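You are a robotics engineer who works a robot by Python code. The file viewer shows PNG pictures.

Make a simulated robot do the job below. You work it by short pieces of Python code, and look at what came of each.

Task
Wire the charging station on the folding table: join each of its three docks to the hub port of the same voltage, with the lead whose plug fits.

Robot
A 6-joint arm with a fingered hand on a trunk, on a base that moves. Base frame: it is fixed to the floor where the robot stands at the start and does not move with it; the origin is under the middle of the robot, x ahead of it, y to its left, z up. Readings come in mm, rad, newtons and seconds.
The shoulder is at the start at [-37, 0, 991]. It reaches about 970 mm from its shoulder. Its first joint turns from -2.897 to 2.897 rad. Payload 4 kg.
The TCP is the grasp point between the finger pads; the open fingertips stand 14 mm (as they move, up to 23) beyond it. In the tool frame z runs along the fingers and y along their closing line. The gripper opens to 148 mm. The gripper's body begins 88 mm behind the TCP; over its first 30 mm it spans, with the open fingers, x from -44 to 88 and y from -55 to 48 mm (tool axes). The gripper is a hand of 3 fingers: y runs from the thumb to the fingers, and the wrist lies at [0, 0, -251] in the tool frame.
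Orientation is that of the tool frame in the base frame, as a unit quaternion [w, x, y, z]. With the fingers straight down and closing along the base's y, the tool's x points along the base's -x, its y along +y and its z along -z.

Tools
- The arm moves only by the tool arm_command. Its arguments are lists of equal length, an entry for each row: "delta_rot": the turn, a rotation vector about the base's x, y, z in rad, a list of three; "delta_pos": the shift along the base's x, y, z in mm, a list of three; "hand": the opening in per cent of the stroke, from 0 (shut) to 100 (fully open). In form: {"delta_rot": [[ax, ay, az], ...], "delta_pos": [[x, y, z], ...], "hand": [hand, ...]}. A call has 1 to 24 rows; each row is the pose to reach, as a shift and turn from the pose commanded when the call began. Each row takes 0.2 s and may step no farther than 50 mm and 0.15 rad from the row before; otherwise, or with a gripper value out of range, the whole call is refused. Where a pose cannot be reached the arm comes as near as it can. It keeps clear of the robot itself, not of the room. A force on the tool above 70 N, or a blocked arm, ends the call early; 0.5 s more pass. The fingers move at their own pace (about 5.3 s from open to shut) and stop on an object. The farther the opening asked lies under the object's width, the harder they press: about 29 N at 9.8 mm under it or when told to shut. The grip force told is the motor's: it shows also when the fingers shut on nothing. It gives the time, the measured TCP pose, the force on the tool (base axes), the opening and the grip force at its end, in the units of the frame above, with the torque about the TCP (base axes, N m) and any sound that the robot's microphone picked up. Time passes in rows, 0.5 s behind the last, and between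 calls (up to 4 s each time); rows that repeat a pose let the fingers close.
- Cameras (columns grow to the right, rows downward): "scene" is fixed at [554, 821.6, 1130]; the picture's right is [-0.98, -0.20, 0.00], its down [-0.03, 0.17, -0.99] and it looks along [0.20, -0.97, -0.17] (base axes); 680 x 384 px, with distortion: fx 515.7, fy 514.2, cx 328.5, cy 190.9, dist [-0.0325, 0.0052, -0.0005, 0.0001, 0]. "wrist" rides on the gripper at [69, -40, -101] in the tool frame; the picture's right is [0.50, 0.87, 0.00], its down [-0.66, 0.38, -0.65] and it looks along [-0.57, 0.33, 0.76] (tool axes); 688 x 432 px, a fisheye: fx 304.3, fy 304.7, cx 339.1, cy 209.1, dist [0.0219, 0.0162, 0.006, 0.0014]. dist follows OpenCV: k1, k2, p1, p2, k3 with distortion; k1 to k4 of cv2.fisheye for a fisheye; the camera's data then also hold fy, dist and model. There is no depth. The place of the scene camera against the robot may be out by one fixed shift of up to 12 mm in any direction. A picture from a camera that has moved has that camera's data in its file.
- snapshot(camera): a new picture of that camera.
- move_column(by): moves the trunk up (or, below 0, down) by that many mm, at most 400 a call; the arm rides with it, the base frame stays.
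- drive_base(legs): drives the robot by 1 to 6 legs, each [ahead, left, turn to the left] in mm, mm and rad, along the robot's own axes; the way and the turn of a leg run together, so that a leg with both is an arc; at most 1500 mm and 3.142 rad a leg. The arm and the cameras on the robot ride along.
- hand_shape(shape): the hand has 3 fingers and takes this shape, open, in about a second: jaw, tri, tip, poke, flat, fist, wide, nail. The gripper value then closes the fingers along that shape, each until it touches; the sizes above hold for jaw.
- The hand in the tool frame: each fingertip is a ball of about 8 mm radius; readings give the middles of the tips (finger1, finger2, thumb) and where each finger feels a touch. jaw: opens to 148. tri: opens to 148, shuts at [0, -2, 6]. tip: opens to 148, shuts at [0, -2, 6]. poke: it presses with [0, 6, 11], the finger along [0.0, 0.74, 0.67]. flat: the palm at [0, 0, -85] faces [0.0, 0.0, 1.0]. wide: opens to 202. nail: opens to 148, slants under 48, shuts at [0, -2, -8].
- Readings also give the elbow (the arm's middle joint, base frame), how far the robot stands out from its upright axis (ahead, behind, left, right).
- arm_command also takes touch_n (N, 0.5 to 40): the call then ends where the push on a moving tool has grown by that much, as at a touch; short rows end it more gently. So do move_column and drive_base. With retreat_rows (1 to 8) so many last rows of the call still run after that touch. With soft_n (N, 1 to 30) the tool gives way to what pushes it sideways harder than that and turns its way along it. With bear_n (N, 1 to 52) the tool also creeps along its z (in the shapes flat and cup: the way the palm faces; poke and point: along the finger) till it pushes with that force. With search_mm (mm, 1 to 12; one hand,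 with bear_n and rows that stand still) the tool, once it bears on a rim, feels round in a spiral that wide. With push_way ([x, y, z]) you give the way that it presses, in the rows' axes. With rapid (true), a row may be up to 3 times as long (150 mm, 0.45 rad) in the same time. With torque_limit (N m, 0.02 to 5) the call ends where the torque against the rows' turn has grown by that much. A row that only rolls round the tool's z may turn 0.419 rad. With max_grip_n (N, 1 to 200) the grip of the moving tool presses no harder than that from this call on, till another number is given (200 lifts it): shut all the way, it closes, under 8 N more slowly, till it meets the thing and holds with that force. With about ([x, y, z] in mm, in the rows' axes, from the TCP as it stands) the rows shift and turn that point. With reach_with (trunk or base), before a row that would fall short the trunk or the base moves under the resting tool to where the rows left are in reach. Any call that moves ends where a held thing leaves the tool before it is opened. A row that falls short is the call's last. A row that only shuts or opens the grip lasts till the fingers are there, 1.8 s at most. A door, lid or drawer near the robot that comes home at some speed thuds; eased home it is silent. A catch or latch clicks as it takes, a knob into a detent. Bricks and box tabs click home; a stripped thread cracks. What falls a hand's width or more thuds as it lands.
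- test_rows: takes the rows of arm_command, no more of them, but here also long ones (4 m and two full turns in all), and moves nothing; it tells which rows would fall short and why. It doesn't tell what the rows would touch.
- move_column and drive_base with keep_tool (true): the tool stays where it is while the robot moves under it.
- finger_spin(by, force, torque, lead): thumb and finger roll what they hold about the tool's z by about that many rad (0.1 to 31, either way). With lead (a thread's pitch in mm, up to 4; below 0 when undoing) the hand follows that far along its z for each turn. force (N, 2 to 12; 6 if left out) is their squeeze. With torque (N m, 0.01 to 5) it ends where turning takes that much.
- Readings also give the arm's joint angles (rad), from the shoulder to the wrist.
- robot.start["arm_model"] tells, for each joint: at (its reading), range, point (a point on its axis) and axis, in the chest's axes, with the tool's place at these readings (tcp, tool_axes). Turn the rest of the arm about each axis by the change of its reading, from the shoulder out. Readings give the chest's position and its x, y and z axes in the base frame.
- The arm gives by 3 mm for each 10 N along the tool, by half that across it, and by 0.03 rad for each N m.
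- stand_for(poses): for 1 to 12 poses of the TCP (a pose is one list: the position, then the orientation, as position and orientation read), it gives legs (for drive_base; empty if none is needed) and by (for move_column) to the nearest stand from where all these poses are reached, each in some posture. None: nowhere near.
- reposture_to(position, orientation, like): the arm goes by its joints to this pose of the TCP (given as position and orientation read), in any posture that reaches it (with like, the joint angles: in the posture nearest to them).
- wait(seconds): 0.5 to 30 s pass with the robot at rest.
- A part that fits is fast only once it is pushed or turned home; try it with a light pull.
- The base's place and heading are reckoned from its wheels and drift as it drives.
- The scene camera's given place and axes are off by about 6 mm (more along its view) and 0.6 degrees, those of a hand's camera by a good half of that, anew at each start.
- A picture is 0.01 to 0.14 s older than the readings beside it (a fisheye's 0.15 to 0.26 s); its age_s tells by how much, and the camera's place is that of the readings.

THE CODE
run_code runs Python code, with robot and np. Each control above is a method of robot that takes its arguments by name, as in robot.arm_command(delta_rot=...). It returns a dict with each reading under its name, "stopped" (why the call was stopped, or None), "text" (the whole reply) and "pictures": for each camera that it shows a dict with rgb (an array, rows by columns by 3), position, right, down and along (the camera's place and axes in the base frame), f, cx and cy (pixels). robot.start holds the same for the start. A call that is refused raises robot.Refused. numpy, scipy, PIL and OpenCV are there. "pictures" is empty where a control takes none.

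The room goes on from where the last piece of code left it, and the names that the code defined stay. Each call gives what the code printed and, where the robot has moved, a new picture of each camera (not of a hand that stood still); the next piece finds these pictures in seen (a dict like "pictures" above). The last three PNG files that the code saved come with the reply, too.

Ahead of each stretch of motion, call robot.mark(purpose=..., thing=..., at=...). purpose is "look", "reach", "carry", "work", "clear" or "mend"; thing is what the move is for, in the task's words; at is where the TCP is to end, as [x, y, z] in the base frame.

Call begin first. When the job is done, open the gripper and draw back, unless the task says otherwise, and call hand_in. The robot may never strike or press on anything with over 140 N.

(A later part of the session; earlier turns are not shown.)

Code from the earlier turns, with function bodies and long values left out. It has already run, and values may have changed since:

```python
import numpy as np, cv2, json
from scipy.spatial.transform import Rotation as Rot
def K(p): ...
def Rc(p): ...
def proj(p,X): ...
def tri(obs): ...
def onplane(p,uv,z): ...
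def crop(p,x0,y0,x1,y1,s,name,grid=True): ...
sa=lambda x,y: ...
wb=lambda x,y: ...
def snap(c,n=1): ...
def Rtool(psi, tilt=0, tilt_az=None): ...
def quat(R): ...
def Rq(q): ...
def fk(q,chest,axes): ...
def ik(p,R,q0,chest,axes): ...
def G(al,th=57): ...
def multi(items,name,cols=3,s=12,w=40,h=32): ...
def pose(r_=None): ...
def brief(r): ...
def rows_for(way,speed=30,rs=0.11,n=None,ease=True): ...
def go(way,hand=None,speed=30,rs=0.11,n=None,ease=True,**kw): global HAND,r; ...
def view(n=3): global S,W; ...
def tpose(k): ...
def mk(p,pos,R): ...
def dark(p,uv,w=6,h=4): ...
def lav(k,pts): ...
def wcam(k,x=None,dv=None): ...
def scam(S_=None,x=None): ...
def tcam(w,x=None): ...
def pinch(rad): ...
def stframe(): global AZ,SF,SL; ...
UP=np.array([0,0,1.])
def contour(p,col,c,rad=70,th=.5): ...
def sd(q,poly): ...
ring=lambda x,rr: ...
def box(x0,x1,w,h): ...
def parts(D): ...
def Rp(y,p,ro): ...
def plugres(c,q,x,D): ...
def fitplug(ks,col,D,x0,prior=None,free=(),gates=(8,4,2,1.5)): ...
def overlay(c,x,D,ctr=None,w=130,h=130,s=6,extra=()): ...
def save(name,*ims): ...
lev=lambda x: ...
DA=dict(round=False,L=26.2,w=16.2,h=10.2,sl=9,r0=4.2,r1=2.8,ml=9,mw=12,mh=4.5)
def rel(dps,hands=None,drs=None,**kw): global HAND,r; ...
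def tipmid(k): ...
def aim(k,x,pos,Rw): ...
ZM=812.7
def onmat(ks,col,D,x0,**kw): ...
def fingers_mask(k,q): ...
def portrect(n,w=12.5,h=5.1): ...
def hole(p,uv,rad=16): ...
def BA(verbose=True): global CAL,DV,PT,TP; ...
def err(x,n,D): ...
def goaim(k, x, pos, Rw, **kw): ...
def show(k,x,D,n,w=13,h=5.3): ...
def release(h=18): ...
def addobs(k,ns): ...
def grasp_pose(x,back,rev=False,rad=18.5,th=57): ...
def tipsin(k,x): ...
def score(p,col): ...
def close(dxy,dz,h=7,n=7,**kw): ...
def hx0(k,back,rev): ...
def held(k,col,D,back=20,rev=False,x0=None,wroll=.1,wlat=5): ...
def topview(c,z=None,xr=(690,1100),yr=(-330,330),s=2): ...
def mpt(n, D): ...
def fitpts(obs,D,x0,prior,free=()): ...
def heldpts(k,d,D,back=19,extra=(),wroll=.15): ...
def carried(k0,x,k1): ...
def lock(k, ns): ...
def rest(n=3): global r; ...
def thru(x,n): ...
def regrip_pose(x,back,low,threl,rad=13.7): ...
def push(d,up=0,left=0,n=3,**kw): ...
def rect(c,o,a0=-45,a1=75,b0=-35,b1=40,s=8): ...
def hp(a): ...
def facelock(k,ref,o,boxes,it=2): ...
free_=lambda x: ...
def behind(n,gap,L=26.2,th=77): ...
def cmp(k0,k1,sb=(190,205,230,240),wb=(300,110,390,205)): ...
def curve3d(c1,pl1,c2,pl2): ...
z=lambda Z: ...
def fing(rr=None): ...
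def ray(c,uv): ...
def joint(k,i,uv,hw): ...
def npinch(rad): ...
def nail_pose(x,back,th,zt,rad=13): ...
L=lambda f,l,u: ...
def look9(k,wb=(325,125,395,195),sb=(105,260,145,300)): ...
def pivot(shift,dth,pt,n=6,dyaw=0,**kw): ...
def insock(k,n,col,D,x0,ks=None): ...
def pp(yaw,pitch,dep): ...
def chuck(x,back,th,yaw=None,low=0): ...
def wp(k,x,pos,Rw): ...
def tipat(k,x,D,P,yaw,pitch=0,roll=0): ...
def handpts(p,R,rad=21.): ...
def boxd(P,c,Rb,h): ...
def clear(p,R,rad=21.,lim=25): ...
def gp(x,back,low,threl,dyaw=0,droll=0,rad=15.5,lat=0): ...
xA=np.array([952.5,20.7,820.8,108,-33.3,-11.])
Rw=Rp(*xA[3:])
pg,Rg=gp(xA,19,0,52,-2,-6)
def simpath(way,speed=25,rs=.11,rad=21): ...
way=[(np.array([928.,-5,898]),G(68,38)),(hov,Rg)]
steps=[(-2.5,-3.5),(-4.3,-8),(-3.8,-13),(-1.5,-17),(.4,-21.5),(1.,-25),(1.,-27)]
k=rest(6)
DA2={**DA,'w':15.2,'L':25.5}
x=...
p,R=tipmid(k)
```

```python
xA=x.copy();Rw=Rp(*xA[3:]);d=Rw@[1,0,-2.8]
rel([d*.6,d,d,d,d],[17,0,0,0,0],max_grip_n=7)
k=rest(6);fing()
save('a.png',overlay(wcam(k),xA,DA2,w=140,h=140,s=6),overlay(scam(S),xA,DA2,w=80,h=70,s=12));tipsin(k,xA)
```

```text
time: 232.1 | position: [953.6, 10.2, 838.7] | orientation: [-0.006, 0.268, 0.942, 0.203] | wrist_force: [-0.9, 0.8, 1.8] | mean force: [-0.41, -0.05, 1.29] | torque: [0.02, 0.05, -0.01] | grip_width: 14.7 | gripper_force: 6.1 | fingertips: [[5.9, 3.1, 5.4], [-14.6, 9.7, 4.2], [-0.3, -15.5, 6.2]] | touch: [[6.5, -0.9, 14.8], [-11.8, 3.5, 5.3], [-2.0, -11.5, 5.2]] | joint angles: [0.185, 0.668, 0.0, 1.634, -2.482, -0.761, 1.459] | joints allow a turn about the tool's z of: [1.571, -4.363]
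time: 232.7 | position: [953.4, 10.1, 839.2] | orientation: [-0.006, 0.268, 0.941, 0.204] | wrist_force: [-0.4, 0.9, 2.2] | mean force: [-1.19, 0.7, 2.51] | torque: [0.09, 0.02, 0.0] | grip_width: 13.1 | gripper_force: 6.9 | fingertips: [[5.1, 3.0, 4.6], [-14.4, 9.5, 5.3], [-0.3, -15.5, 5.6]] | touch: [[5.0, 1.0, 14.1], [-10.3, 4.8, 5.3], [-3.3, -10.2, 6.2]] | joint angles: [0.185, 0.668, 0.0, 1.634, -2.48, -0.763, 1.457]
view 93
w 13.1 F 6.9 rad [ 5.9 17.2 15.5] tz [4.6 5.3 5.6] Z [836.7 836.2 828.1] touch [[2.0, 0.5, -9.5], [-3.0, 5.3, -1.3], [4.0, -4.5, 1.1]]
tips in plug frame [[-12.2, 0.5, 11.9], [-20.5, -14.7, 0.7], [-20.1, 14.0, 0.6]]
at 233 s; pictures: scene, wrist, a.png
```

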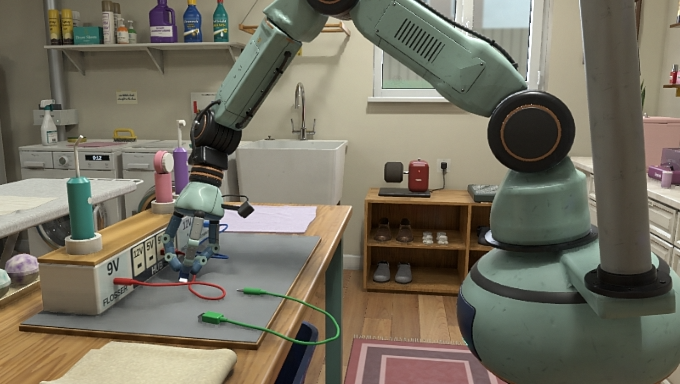

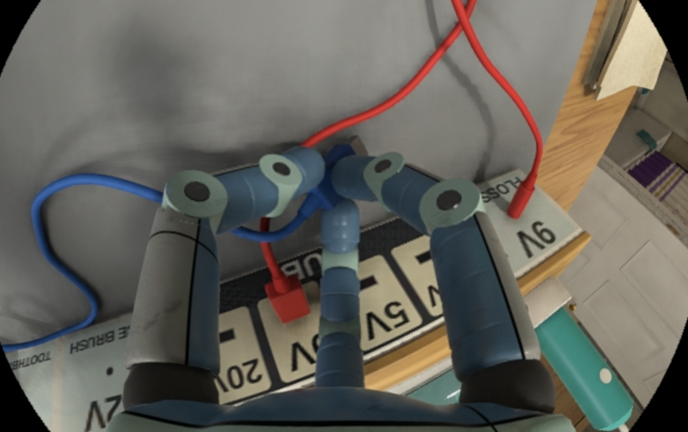

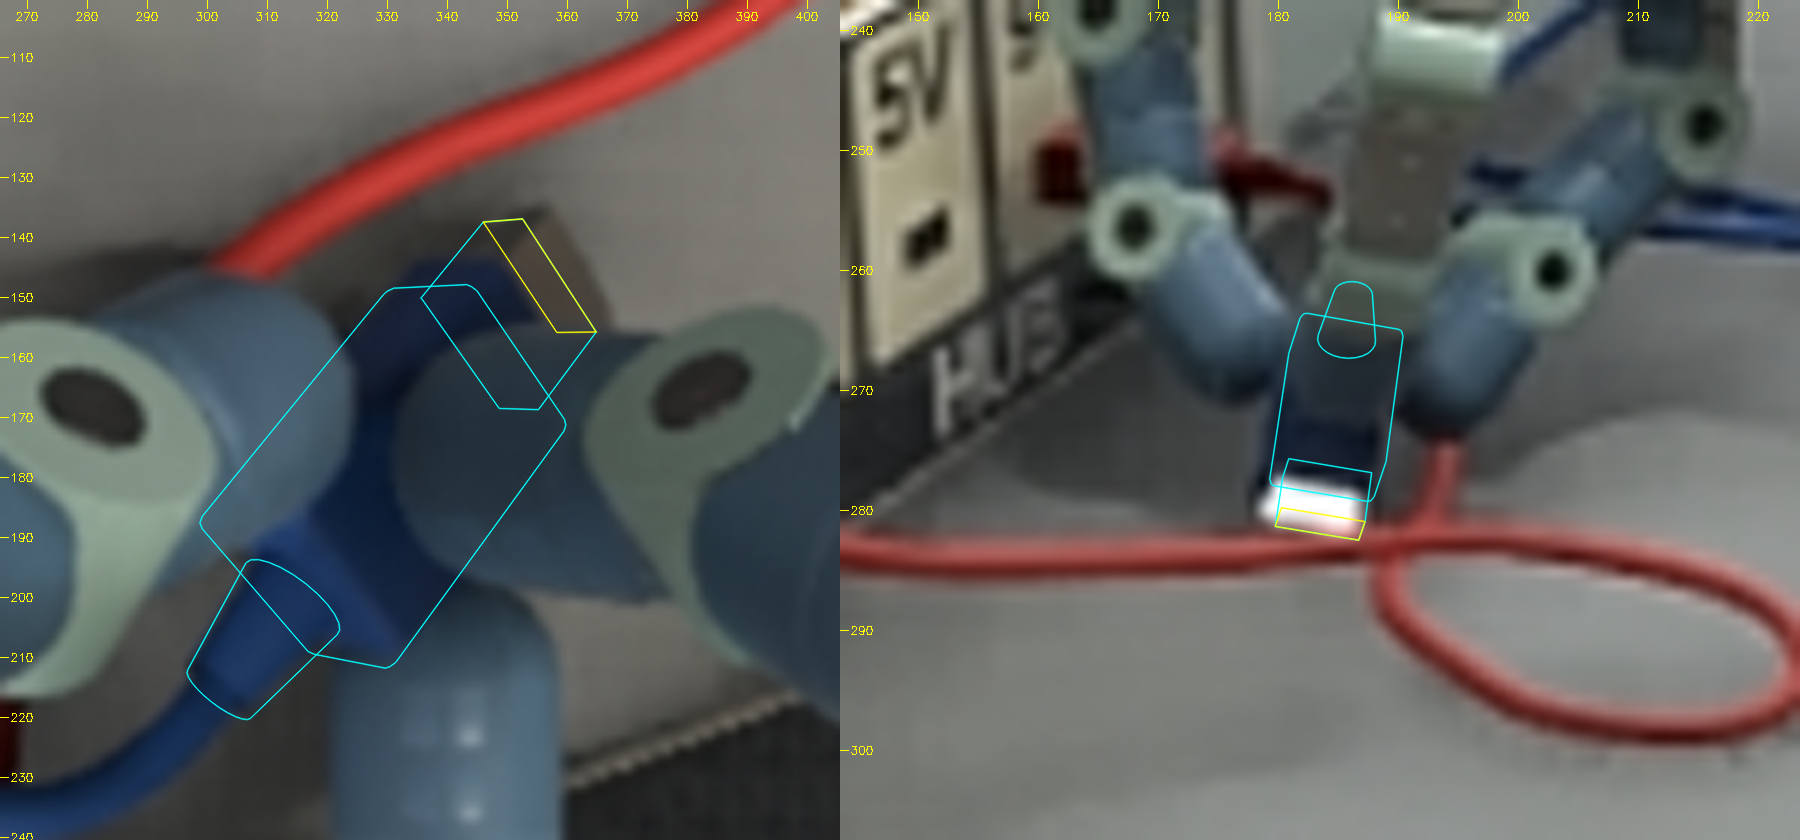

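```python
p,R=pose()
robot.mark(purpose='carry',thing='blue lead, hub plug to the hub 5V port',at=(PT['h5']-SF*32+UP*10).tolist())
way=[(p+Rw[:,2]*28,R),(np.array([948.,18,878]),G(62,38)),(np.array([966.,18,868]),G(AZ,58))]
dp,dr=rows_for(way,12,.11);t=robot.test_rows(delta_pos=dp,delta_rot=dr,hand=[0.]*len(dp));print(len(dp),t['text'])
cl=[min(list(clear(p+a,Rot.from_rotvec(b).as_matrix()@R,16,99).values())) for a,b in zip(dp,dr)];print(np.round(cl))
if 'every row is in reach' in t['text'] and min(cl)>4:
    go(way,speed=12,rs=.11)
    k=rest(8);fing()
    crop(W,280,100,400,240,7,'a.png');crop(S,135,215,265,305,11,'c.png')
```

```text
24 every row is in reach
fingertips at the last pose, as now bent (base frame): [[974.0, 19.0, 868.0], [967.0, 4.0, 857.0], [967.0, 32.0, 857.0]]
[12. 16. 20. 21. 22. 23. 24. 22. 20. 19. 19. 19. 20. 20. 20. 20. 20. 20. 20. 21. 21. 21. 21. 21.]
time: 237.8 | position: [967.3, 18.8, 867.1] | orientation: [0.114, 0.84, 0.246, 0.47] | wrist_force: [-0.2, -0.8, 0.3] | torque: [0.03, 0.02, 0.02] | grip_width: 12.4 | gripper_force: 4.7 | fingertips: [[3.2, 1.0, 4.0], [-14.4, 9.8, 4.9], [-0.3, -15.5, 5.6]] | touch: [[-2.3, 0.0, 9.0], [-11.0, 5.1, 5.0], [-3.4, -10.5, 5.7]] | joint angles: [0.007, 0.585, 0.0, 2.262, -0.042, -0.876, 1.056] | joints allow a turn about the tool's z of: [1.92, -4.014]
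time: 238.3 | position: [967.2, 18.9, 867.0] | orientation: [0.114, 0.84, 0.247, 0.47] | wrist_force: [-0.5, 0.3, -0.6] | mean force: [-0.09, -0.23, -0.21] | torque: [0.0, -0.01, 0.0] | grip_width: 12.4 | gripper_force: 4.7 | fingertips: [[3.2, 1.0, 4.0], [-14.4, 9.8, 4.9], [-0.3, -15.5, 5.6]] | touch: [[-2.6, -0.1, 9.3], [-10.8, 5.0, 4.8], [-2.7, -9.8, 6.0]] | joint angles: [0.007, 0.585, 0.0, 2.262, -0.042, -0.876, 1.054]
view 94
w 12.4 F 4.7 rad [ 3.3 17.4 15.5] tz [4.  4.9 5.6] Z [867.6 858.  857.2] touch [[1.5, -1.9, -7.5], [0.3, 6.0, 0.7], [0.8, -6.1, 0.4]]
at 238 s; pictures: scene, wrist, a.png, c.png
```

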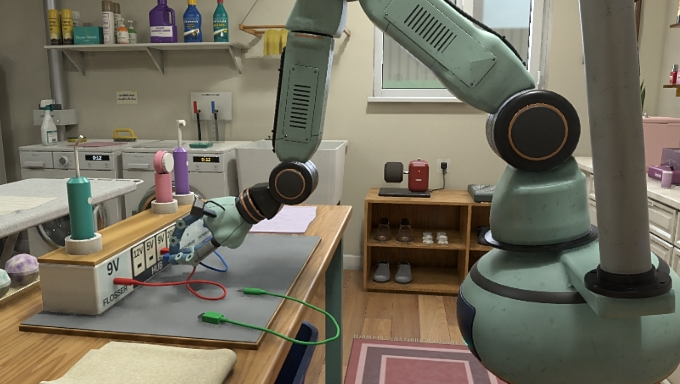

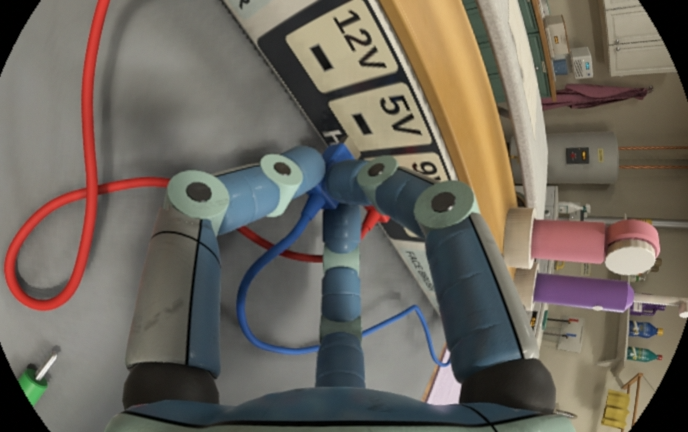

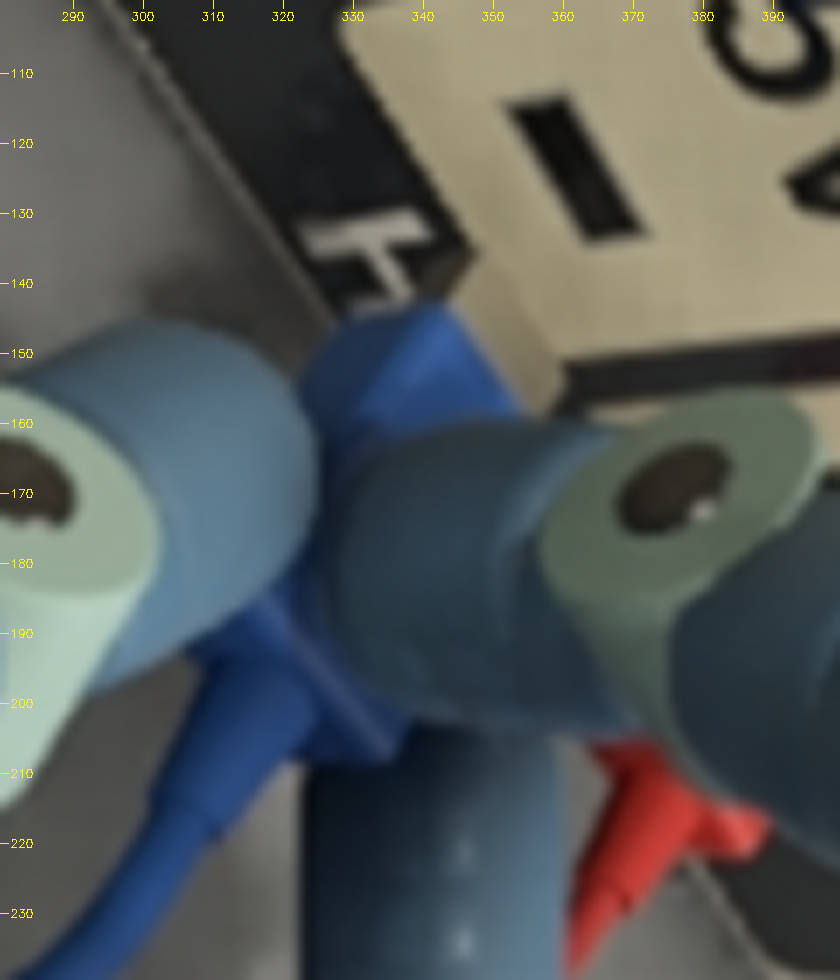

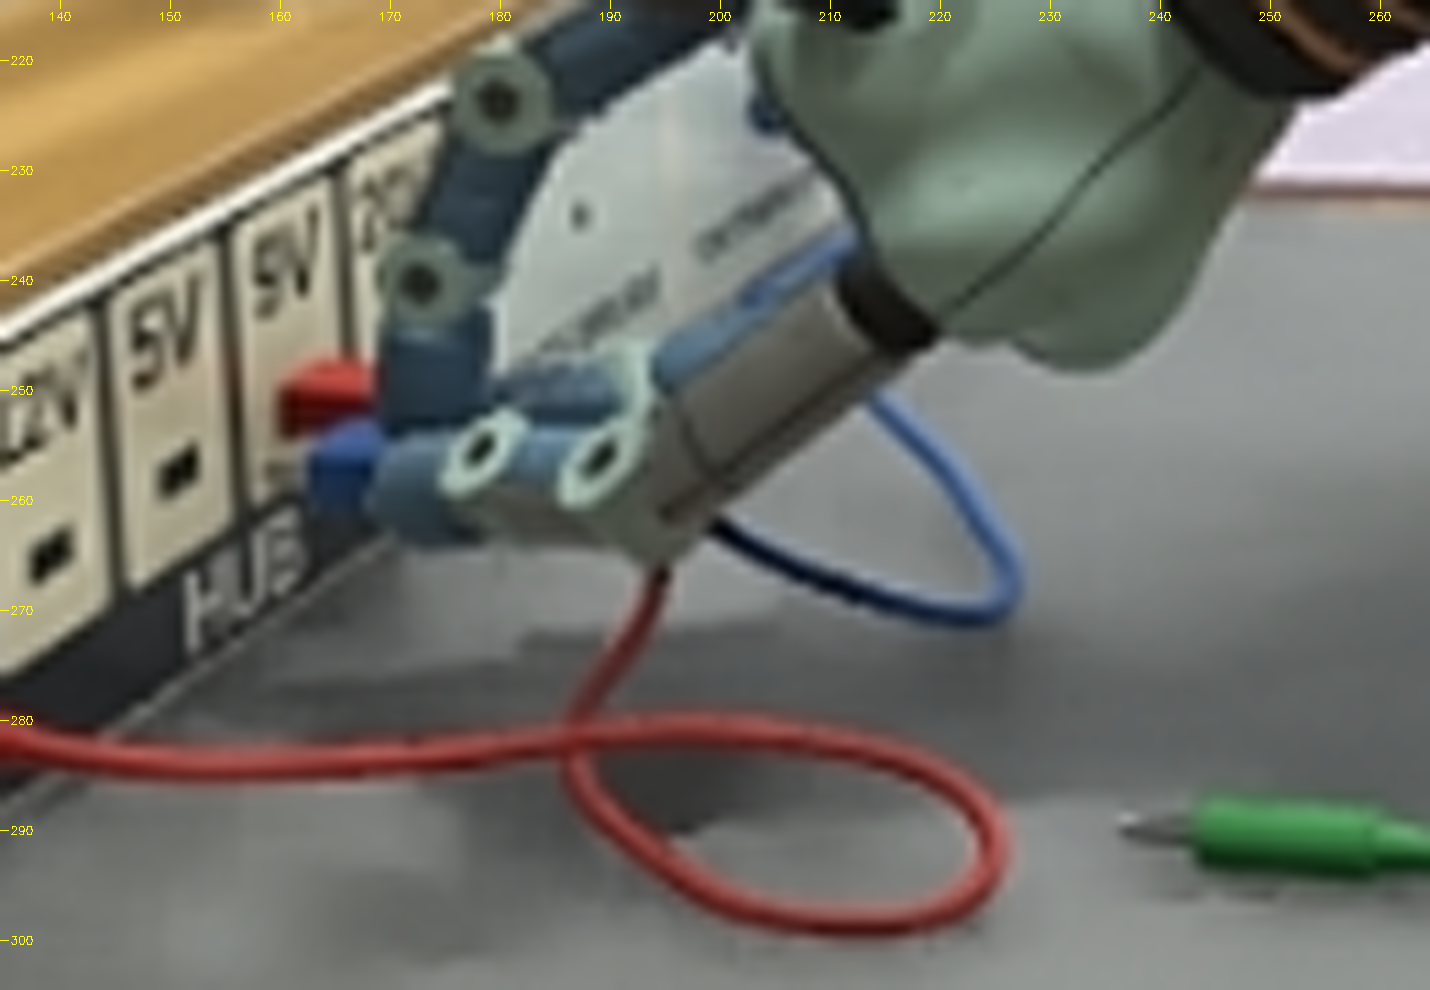

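```python
lock(k,['h12','h5'])
pts=dict(FLT=(342,143.5),RLT=(317,184),RRT=(335.5,207),RLB=(305.5,192),FLB=(329,145.5),MLT=(348,136),MRT=(360.5,154),SRE=(305.5,216.5))
x=heldpts(k,pts,DA,back=21,extra=[(scam(S),dict(FLT=(162.8,256),FLB=(163,261.3)))]);err(x,'h5',DA)
x=heldpts(k,pts,DA2,back=21,extra=[(scam(S),dict(FLT=(162.8,256),FLB=(163,261.3)))]);err(x,'h5',DA2)
show(k,x,DA2,'h5')
```

```text
{'h12': array([ 0.36, -1.81]), 'h5': array([-0.11, -2.21])}
fit [989.71  17.91 855.6    4.23  -0.95  -3.6 ] res [ 0.2  0.7 -1.4  1.5  1.3  2.3 -4.1 -4.8 -1.1  2.2  0.6 -0.1  0.2 -1.5  3.5 -1.5  0.7 -0.8  1.1 -0.9  1.3 -0.3  0.1 -0. ]
tips in plug frame [[-18.6, 2.1, 11.3], [-23.9, -13.6, 0.6], [-22.8, 15.3, 1.7]]
tip vs port: ahead -18.26 left -0.32 up 3.38 | yaw 1.8 pitch -1.0 roll -3.6
fit [988.92  18.51 856.34   4.83  -0.04  -4.34] res [ 0.2  1.5 -1.1  1.9  0.8  1.  -3.5 -4.4 -0.9  2.9  0.3 -0.4  0.4 -1.8  3.3 -1.9  1.1 -1.1  1.5 -1.3  0.7 -0.3  0.2 -0. ]
tips in plug frame [[-17.7, 1.5, 10.9], [-23.2, -14.0, 0.0], [-21.8, 14.9, 1.5]]
tip vs port: ahead -19.02 left 0.41 up 4.26 | yaw 2.4 pitch -0.0 roll -4.3
at 238 s; pictures: a.png
```

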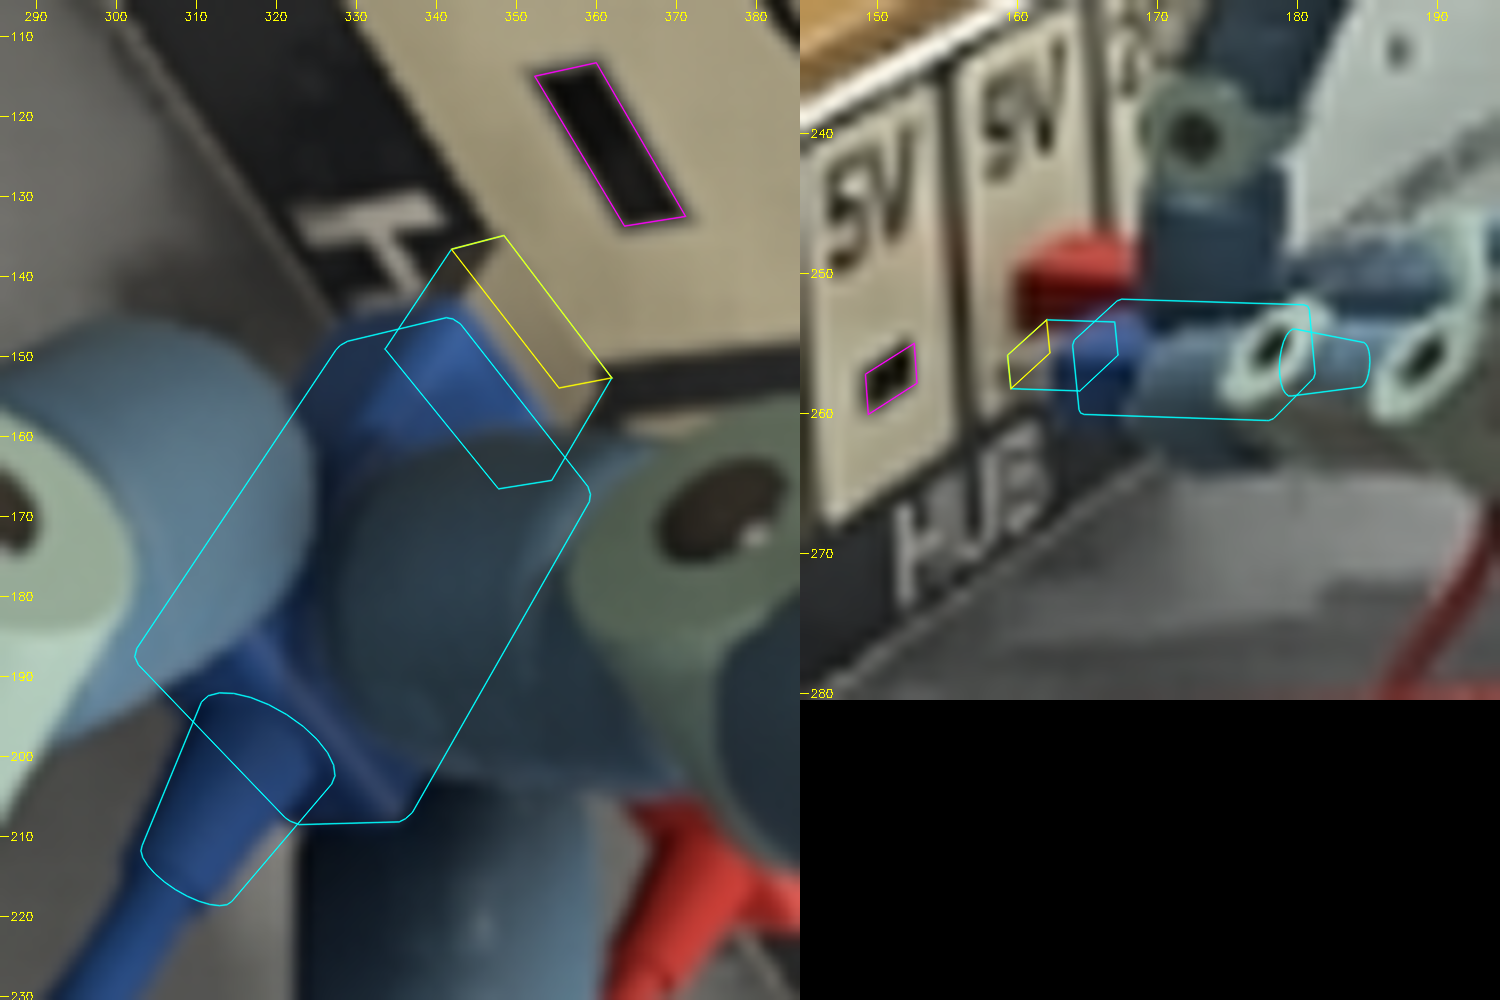

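```python
pts=dict(FLT=(342,143.5),RLT=(317,184),RRT=(335.5,207),FLB=(329,145.5),MLT=(348,136),SRE=(306,216))
x1,m,yaw=hx0(k,22,False)
sp=dict(FLT=(162.8,256),FLB=(163,261.3),FRT=(167,253.2))
x,D=fitpts([(wcam(k),pts),(scam(S),sp),(scam(S),sp),(scam(S),sp)],DA,x1,lambda x:[x[5]*.15,(x[3]-yaw)*.15,x[4]*.1,(x[6]-16.2),(x[7]-26.2)],free=('w','L'));tipsin(k,x);err(x,'h5',D)
show(k,x,D,'h5')
```

```text
fit [991.35  17.47 853.7    2.96  -2.44  -0.38  15.88  27.36] res [ 0.8 -0.1 -1.2  0.8 -0.8  1.5 -1.2  0.8  0.2 -0.6  1.8 -2.4 -0.  -0.2  0.3 -0.2 -0.4 -0.  -0.  -0.2  0.3 -0.2 -0.4 -0.  -0.  -0.2  0.3 -0.2 -0.4 -0.  -0.
  0.  -0.1 -0.2  0.6]
tips in plug frame [[-20.6, 2.8, 12.5], [-25.3, -13.5, 2.6], [-24.8, 15.4, 2.0]]
tip vs port: ahead -16.63 left -1.02 up 1.25 | yaw 0.6 pitch -2.4 roll -0.4
at 238 s; pictures: a.png
```

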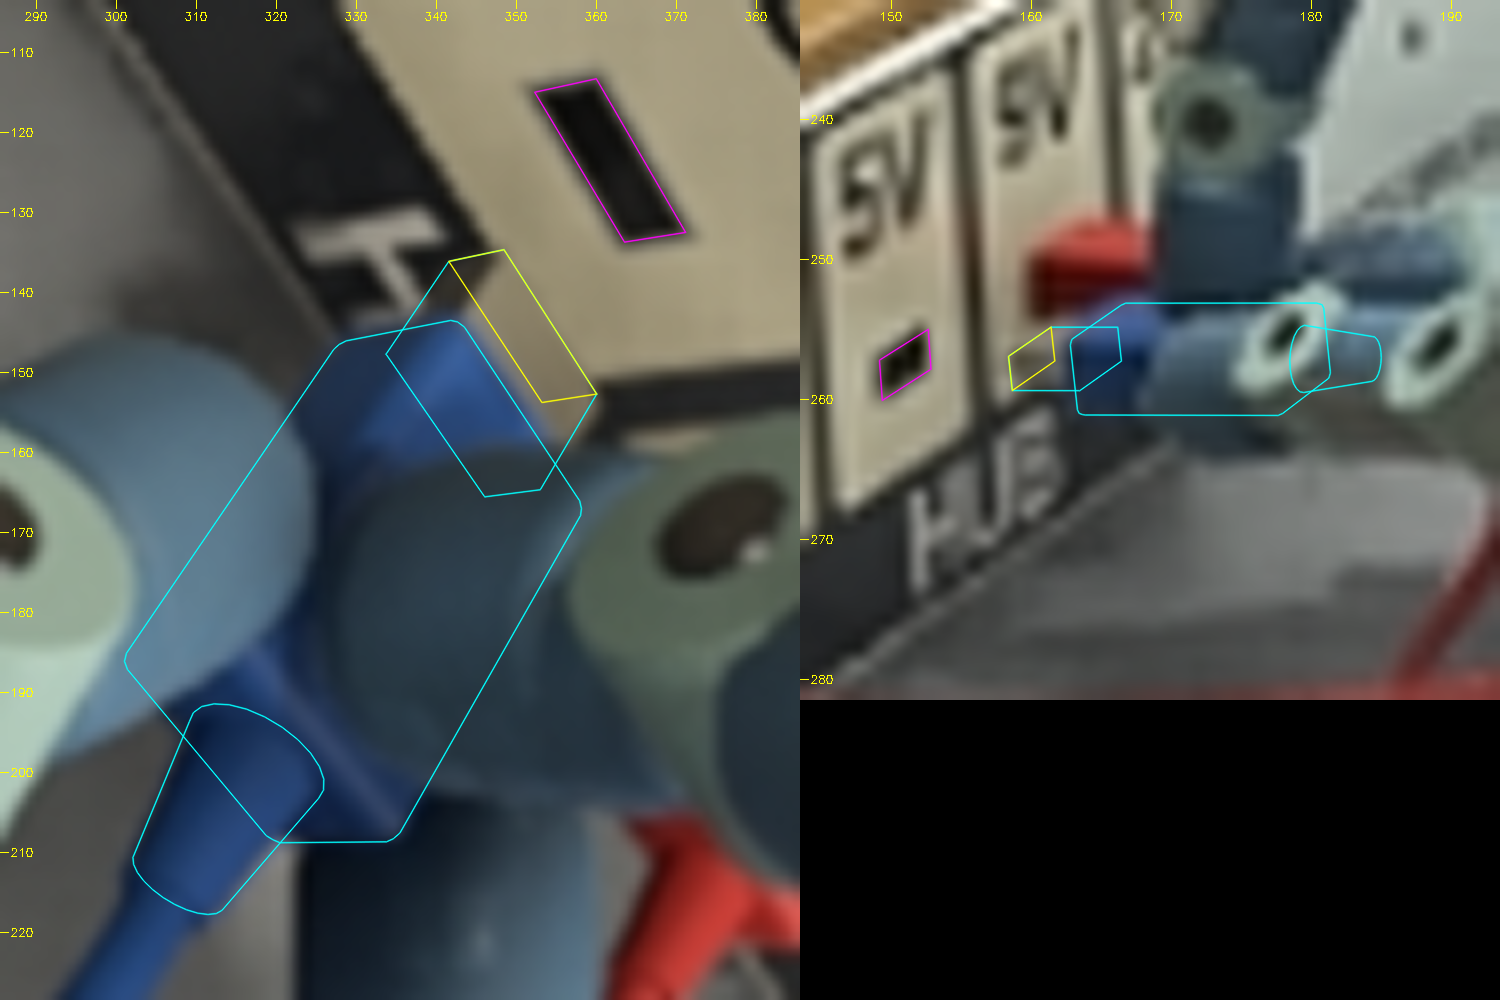

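```python
DA3=D;xh=x.copy()
go([tipat(k,xh,DA3,PT['h5']+L(-3,0,0),AZ,-1,0)],speed=4)
k=rest(8);fing()
lock(k,['h12']);facelock(k,94,PT['h5'],[(-12,14,12,34),(28,56,12,34),(32,52,-8,8)])
x=carried(94,xh,k);err(x,'h5',DA3);show(k,x,DA3,'h5')
look9(k,wb=(315,110,385,180),sb=(138,238,178,278))
```

```text
time: 239.5 | position: [978.9, 20.9, 862.9] | orientation: [0.115, 0.837, 0.238, 0.48] | wrist_force: [-0.2, -0.2, -0.8] | torque: [0.0, -0.02, 0.02] | grip_width: 12.4 | gripper_force: 4.5 | fingertips: [[3.2, 1.0, 4.0], [-14.4, 9.8, 4.9], [-0.3, -15.5, 5.6]] | touch: [[-2.1, -0.2, 8.5], [-10.8, 5.4, 4.6], [-2.8, -9.6, 6.3]] | joint angles: [-0.003, 0.613, 0.0, 2.225, -0.019, -0.892, 1.061] | joints allow a turn about the tool's z of: [1.92, -4.014]
time: 240.0 | position: [978.7, 20.8, 862.8] | orientation: [0.116, 0.837, 0.237, 0.48] | wrist_force: [-0.3, -0.1, -0.3] | mean force: [-0.05, -0.47, 0.15] | torque: [-0.01, -0.01, 0.01] | grip_width: 12.4 | gripper_force: 4.9 | fingertips: [[3.2, 1.0, 4.0], [-14.4, 9.8, 4.9], [-0.3, -15.5, 5.6]] | touch: [[-2.0, 0.3, 9.1], [-10.7, 4.6, 4.6], [-3.2, -10.4, 6.3]] | joint angles: [-0.003, 0.614, 0.0, 2.225, -0.019, -0.892, 1.061]
view 95
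w 12.4 F 4.9 rad [ 3.3 17.4 15.5] tz [4.  4.9 5.6] Z [863.6 853.6 853.2] touch [[1.9, -1.9, -6.8], [0.1, 6.3, 0.7], [0.6, -5.9, -0.4]]
{'h12': array([-0.8 , -1.44])}
95 dv [-0.77 -0.62  0.63] match [0.99, 1.0, 1.0] res [ 0.   0.1 -0.  -0.   0.  -0. ]
tip vs port: ahead -3.80 left 0.04 up -0.47 | yaw -0.2 pitch -1.1 roll 0.2
at 240 s; pictures: scene, wrist, a.png, b.png
```

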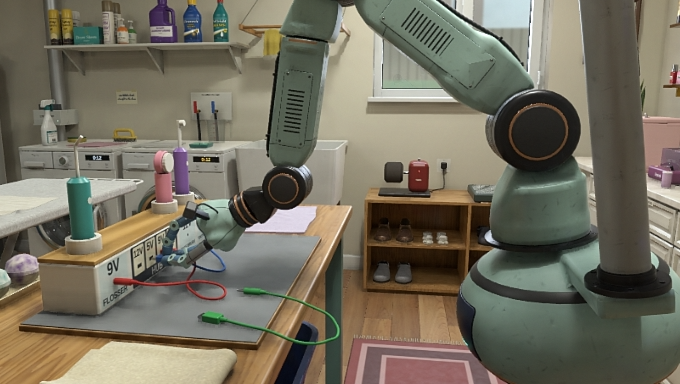

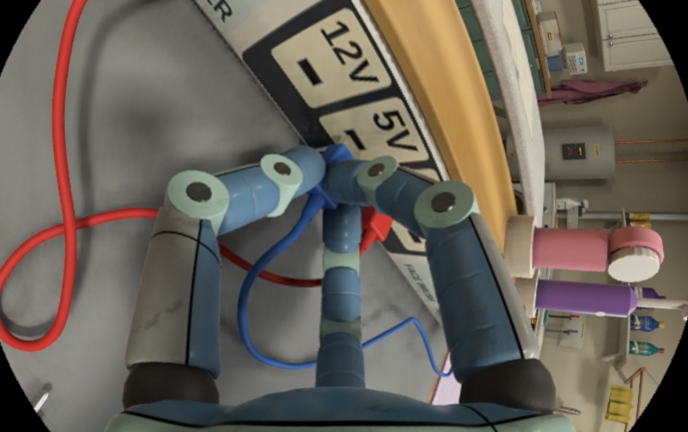

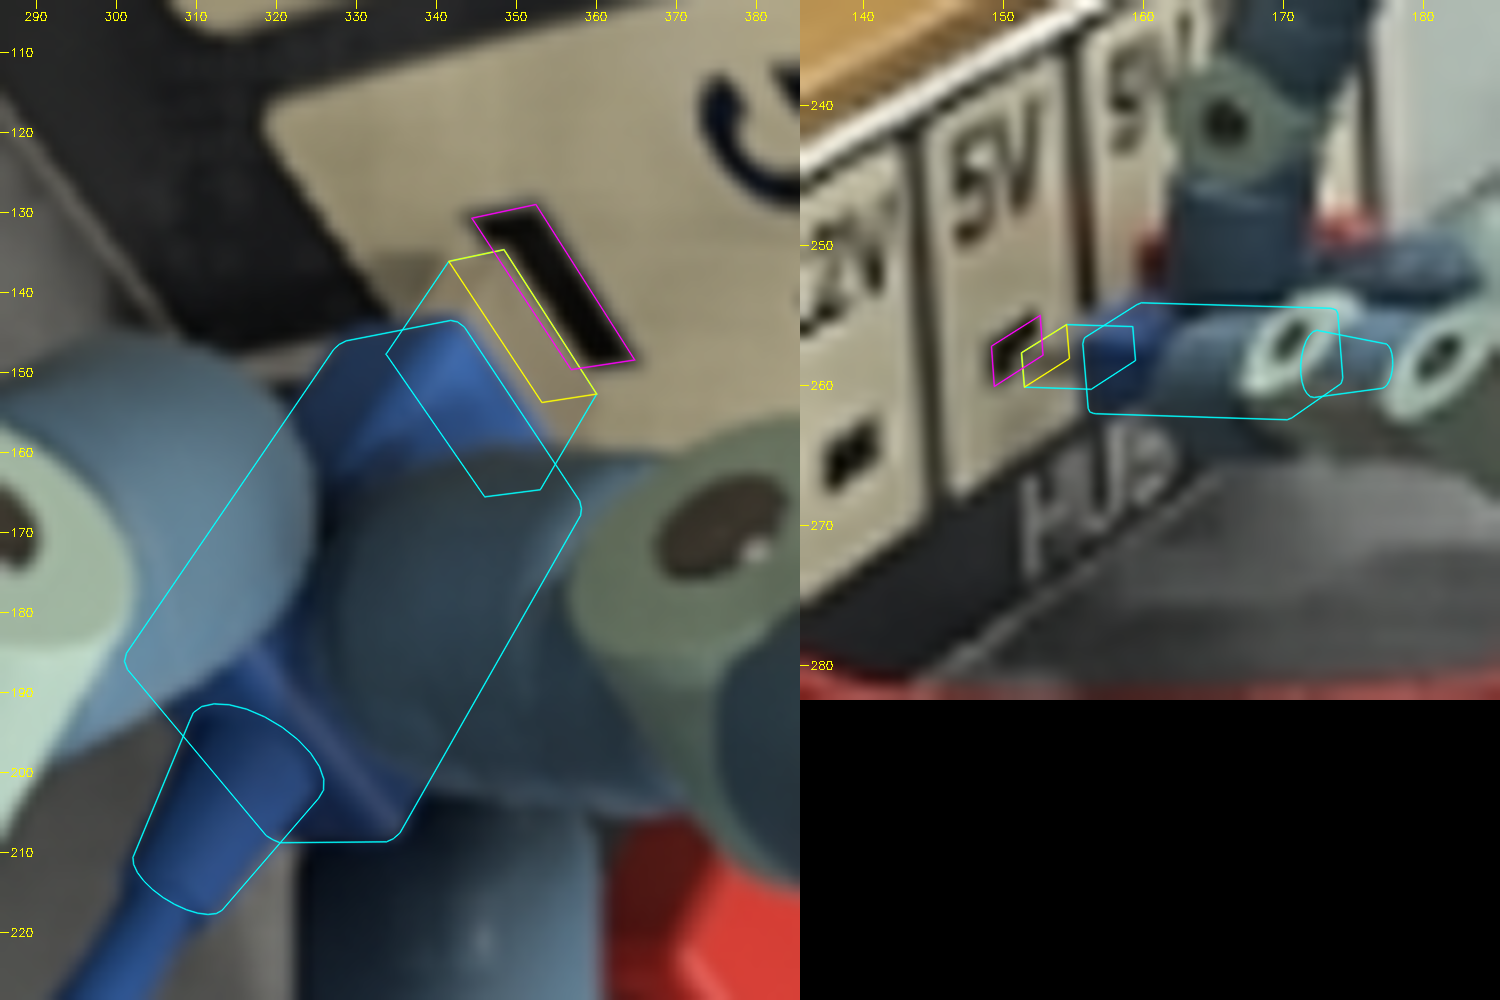

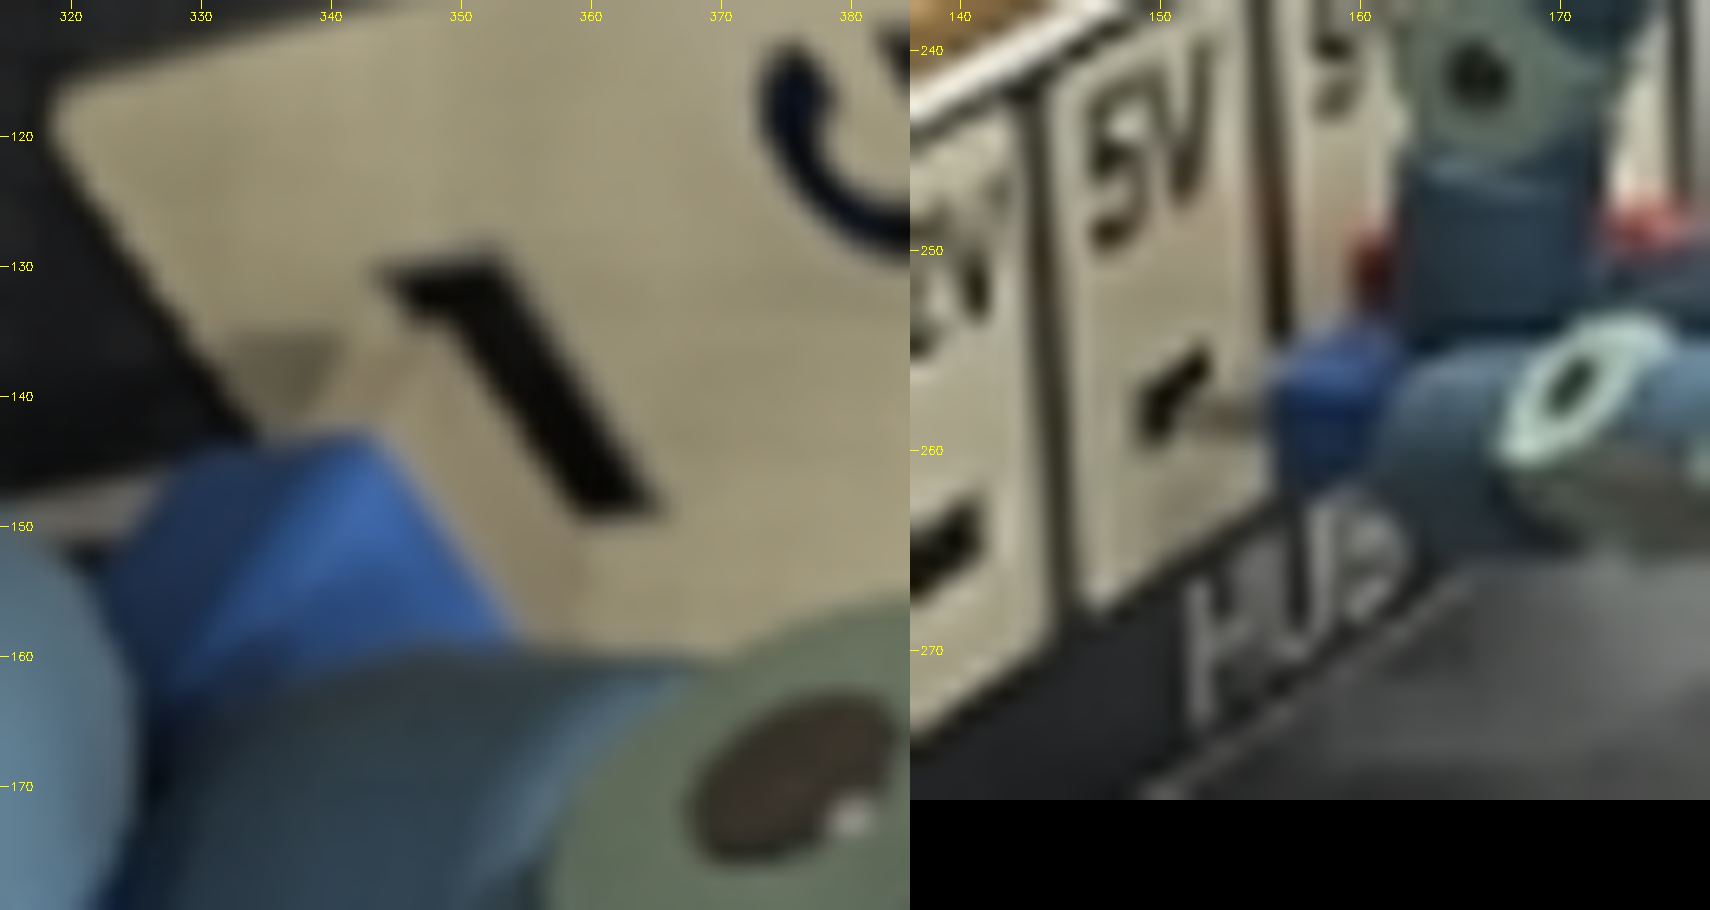

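```python
robot.mark(purpose='work',thing='blue lead, hub plug into the hub 5V port',at=(pose()[0]+SF*13).tolist())
rel([L(f,0,.5) for f in (1.5,3,4.5,6,7.5,9,10.5)],touch_n=3.5,max_grip_n=9)
k=rest(8);fing();look9(k,wb=(315,110,385,180),sb=(138,238,178,278))
```

```text
time: 241.8 | position: [984.7, 19.6, 865.5] | orientation: [0.116, 0.836, 0.237, 0.481] | wrist_force: [-1.5, -1.7, 0.8] | torque: [-0.03, -0.04, 0.0] | grip_width: 12.3 | gripper_force: 9.4 | fingertips: [[1.2, 1.3, 2.8], [-14.4, 9.7, 6.3], [-0.2, -14.5, 5.3]] | touch: [[-3.0, 1.6, 10.2], [-10.5, 4.9, 5.9], [-2.6, -10.3, 5.0]] | joint angles: [-0.003, 0.616, 0.0, 2.206, -0.017, -0.878, 1.059] | joints allow a turn about the tool's z of: [1.92, -4.014] | stopped in row 7: the force on the tool changed by as much as was asked; the commanded pose now lies on the row's line, as far along as the tool got
time: 242.3 | position: [984.6, 19.6, 865.2] | orientation: [0.116, 0.836, 0.237, 0.481] | wrist_force: [-0.8, -1.1, 1.3] | mean force: [-1.3, -0.73, 0.74] | torque: [-0.03, 0.01, -0.03] | grip_width: 12.4 | gripper_force: 6.3 | fingertips: [[1.2, 1.3, 2.8], [-13.7, 8.7, 4.8], [-0.2, -15.3, 6.1]] | touch: [[-2.6, 1.0, 9.2], [-10.6, 4.5, 6.5], [-1.8, -10.3, 6.1]] | joint angles: [-0.003, 0.618, 0.0, 2.206, -0.017, -0.878, 1.059]
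view 96
w 12.4 F 6.3 rad [ 1.7 16.2 15.3] tz [2.8 4.8 6.1] Z [865.2 856.2 855.5] touch [[3.7, -1.6, -6.2], [1.8, 5.2, -0.3], [0.5, -5.1, 0.9]]
at 242 s; pictures: scene, wrist, b.png
```

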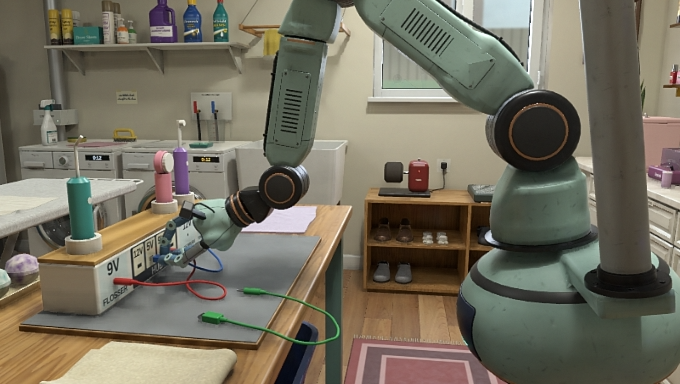

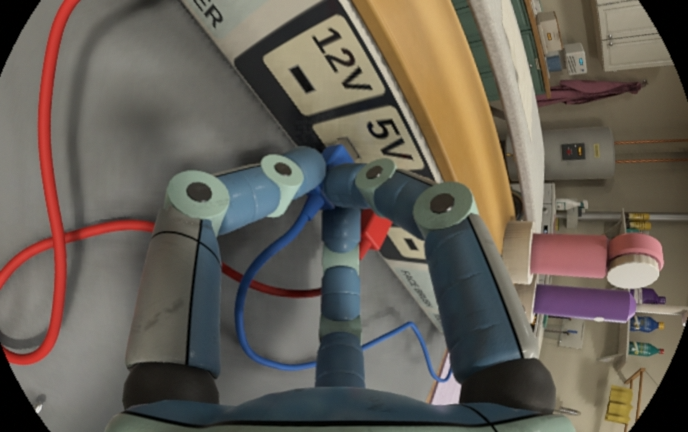

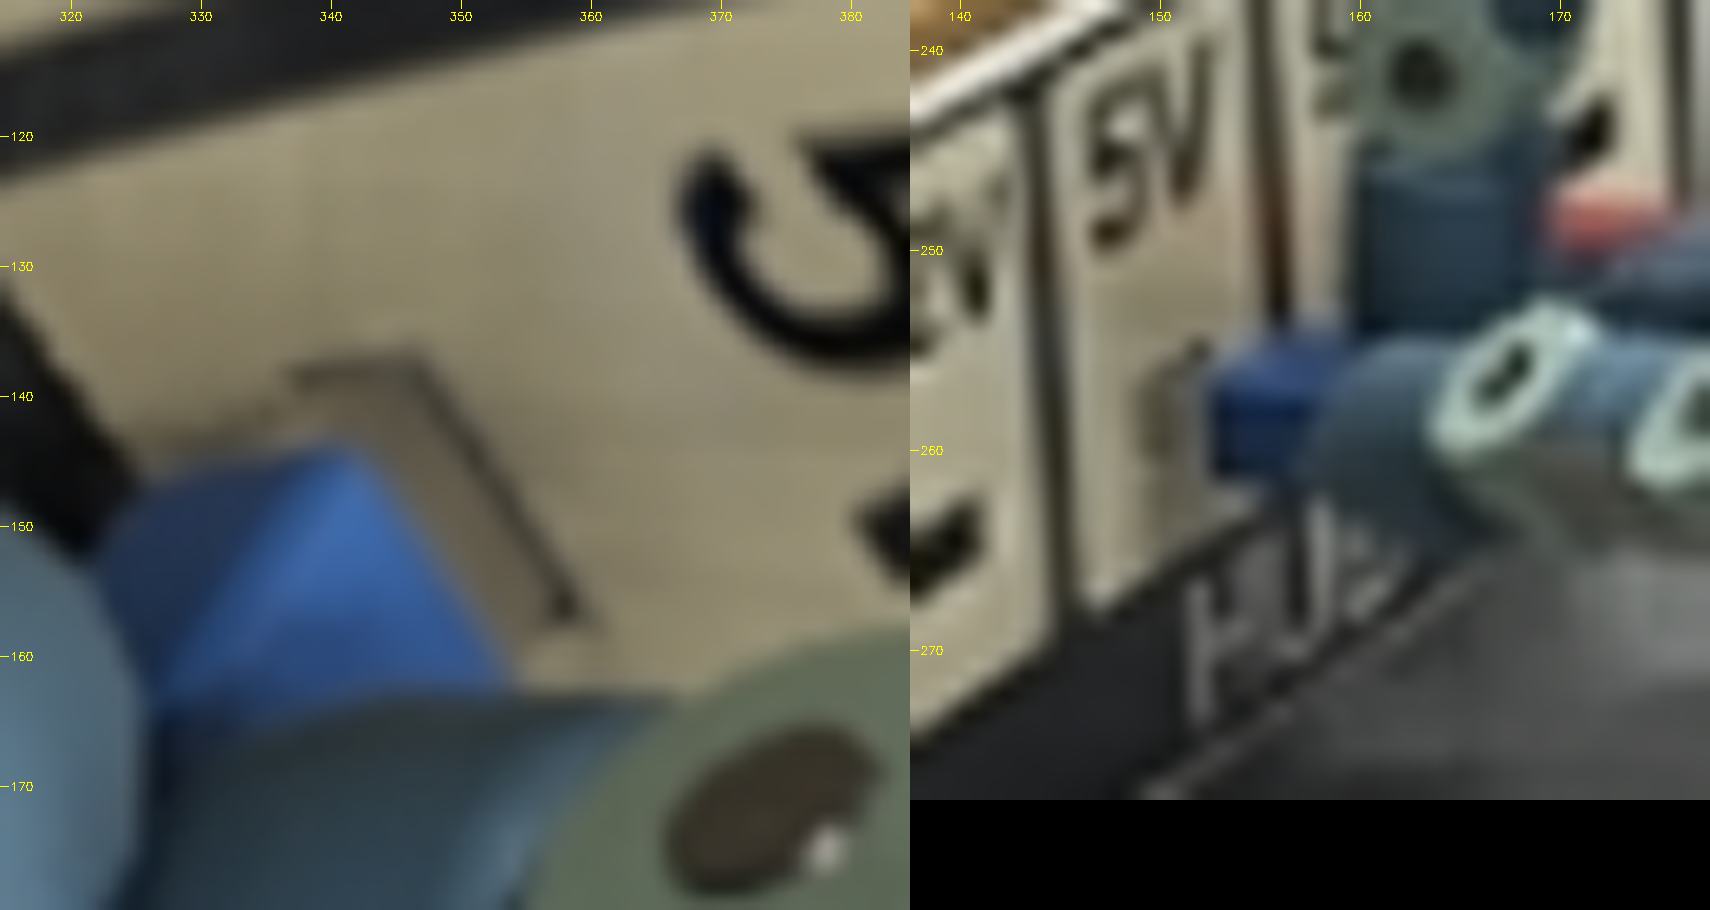

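```python
rel([L(f,-.4,u) for f,u in ((1,0),(4,0),(7,-.2),(10,-.4),(13,-.6),(13,-.6))],max_grip_n=16)
k=view(8);fing();look9(k,wb=(300,120,370,190),sb=(138,238,178,278))
```

```text
time: 243.7 | position: [994.5, 19.6, 865.1] | orientation: [0.116, 0.837, 0.237, 0.48] | wrist_force: [-9.6, -1.6, 3.8] | torque: [-0.01, 0.02, 0.02] | grip_width: 12.8 | gripper_force: 16.0 | fingertips: [[-0.8, -0.4, 2.4], [-13.7, 8.7, 4.8], [-0.7, -15.4, 4.9]] | touch: [[-3.1, 0.0, 10.1], [-10.4, 4.1, 4.8], [-2.1, -9.7, 4.8]] | joint angles: [-0.003, 0.62, 0.0, 2.175, -0.019, -0.845, 1.061] | joints allow a turn about the tool's z of: [1.92, -4.014] | heard: snap
view 97
w 12.8 F 16.0 rad [-0.9 16.2 15.4] tz [2.4 4.8 4.9] Z [863.1 856.1 855.6] touch [[5.7, -1.5, -5.5], [0.3, 5.6, 0.5], [0.7, -5.7, 1.4]]
at 244 s; pictures: scene, wrist, b.png
```

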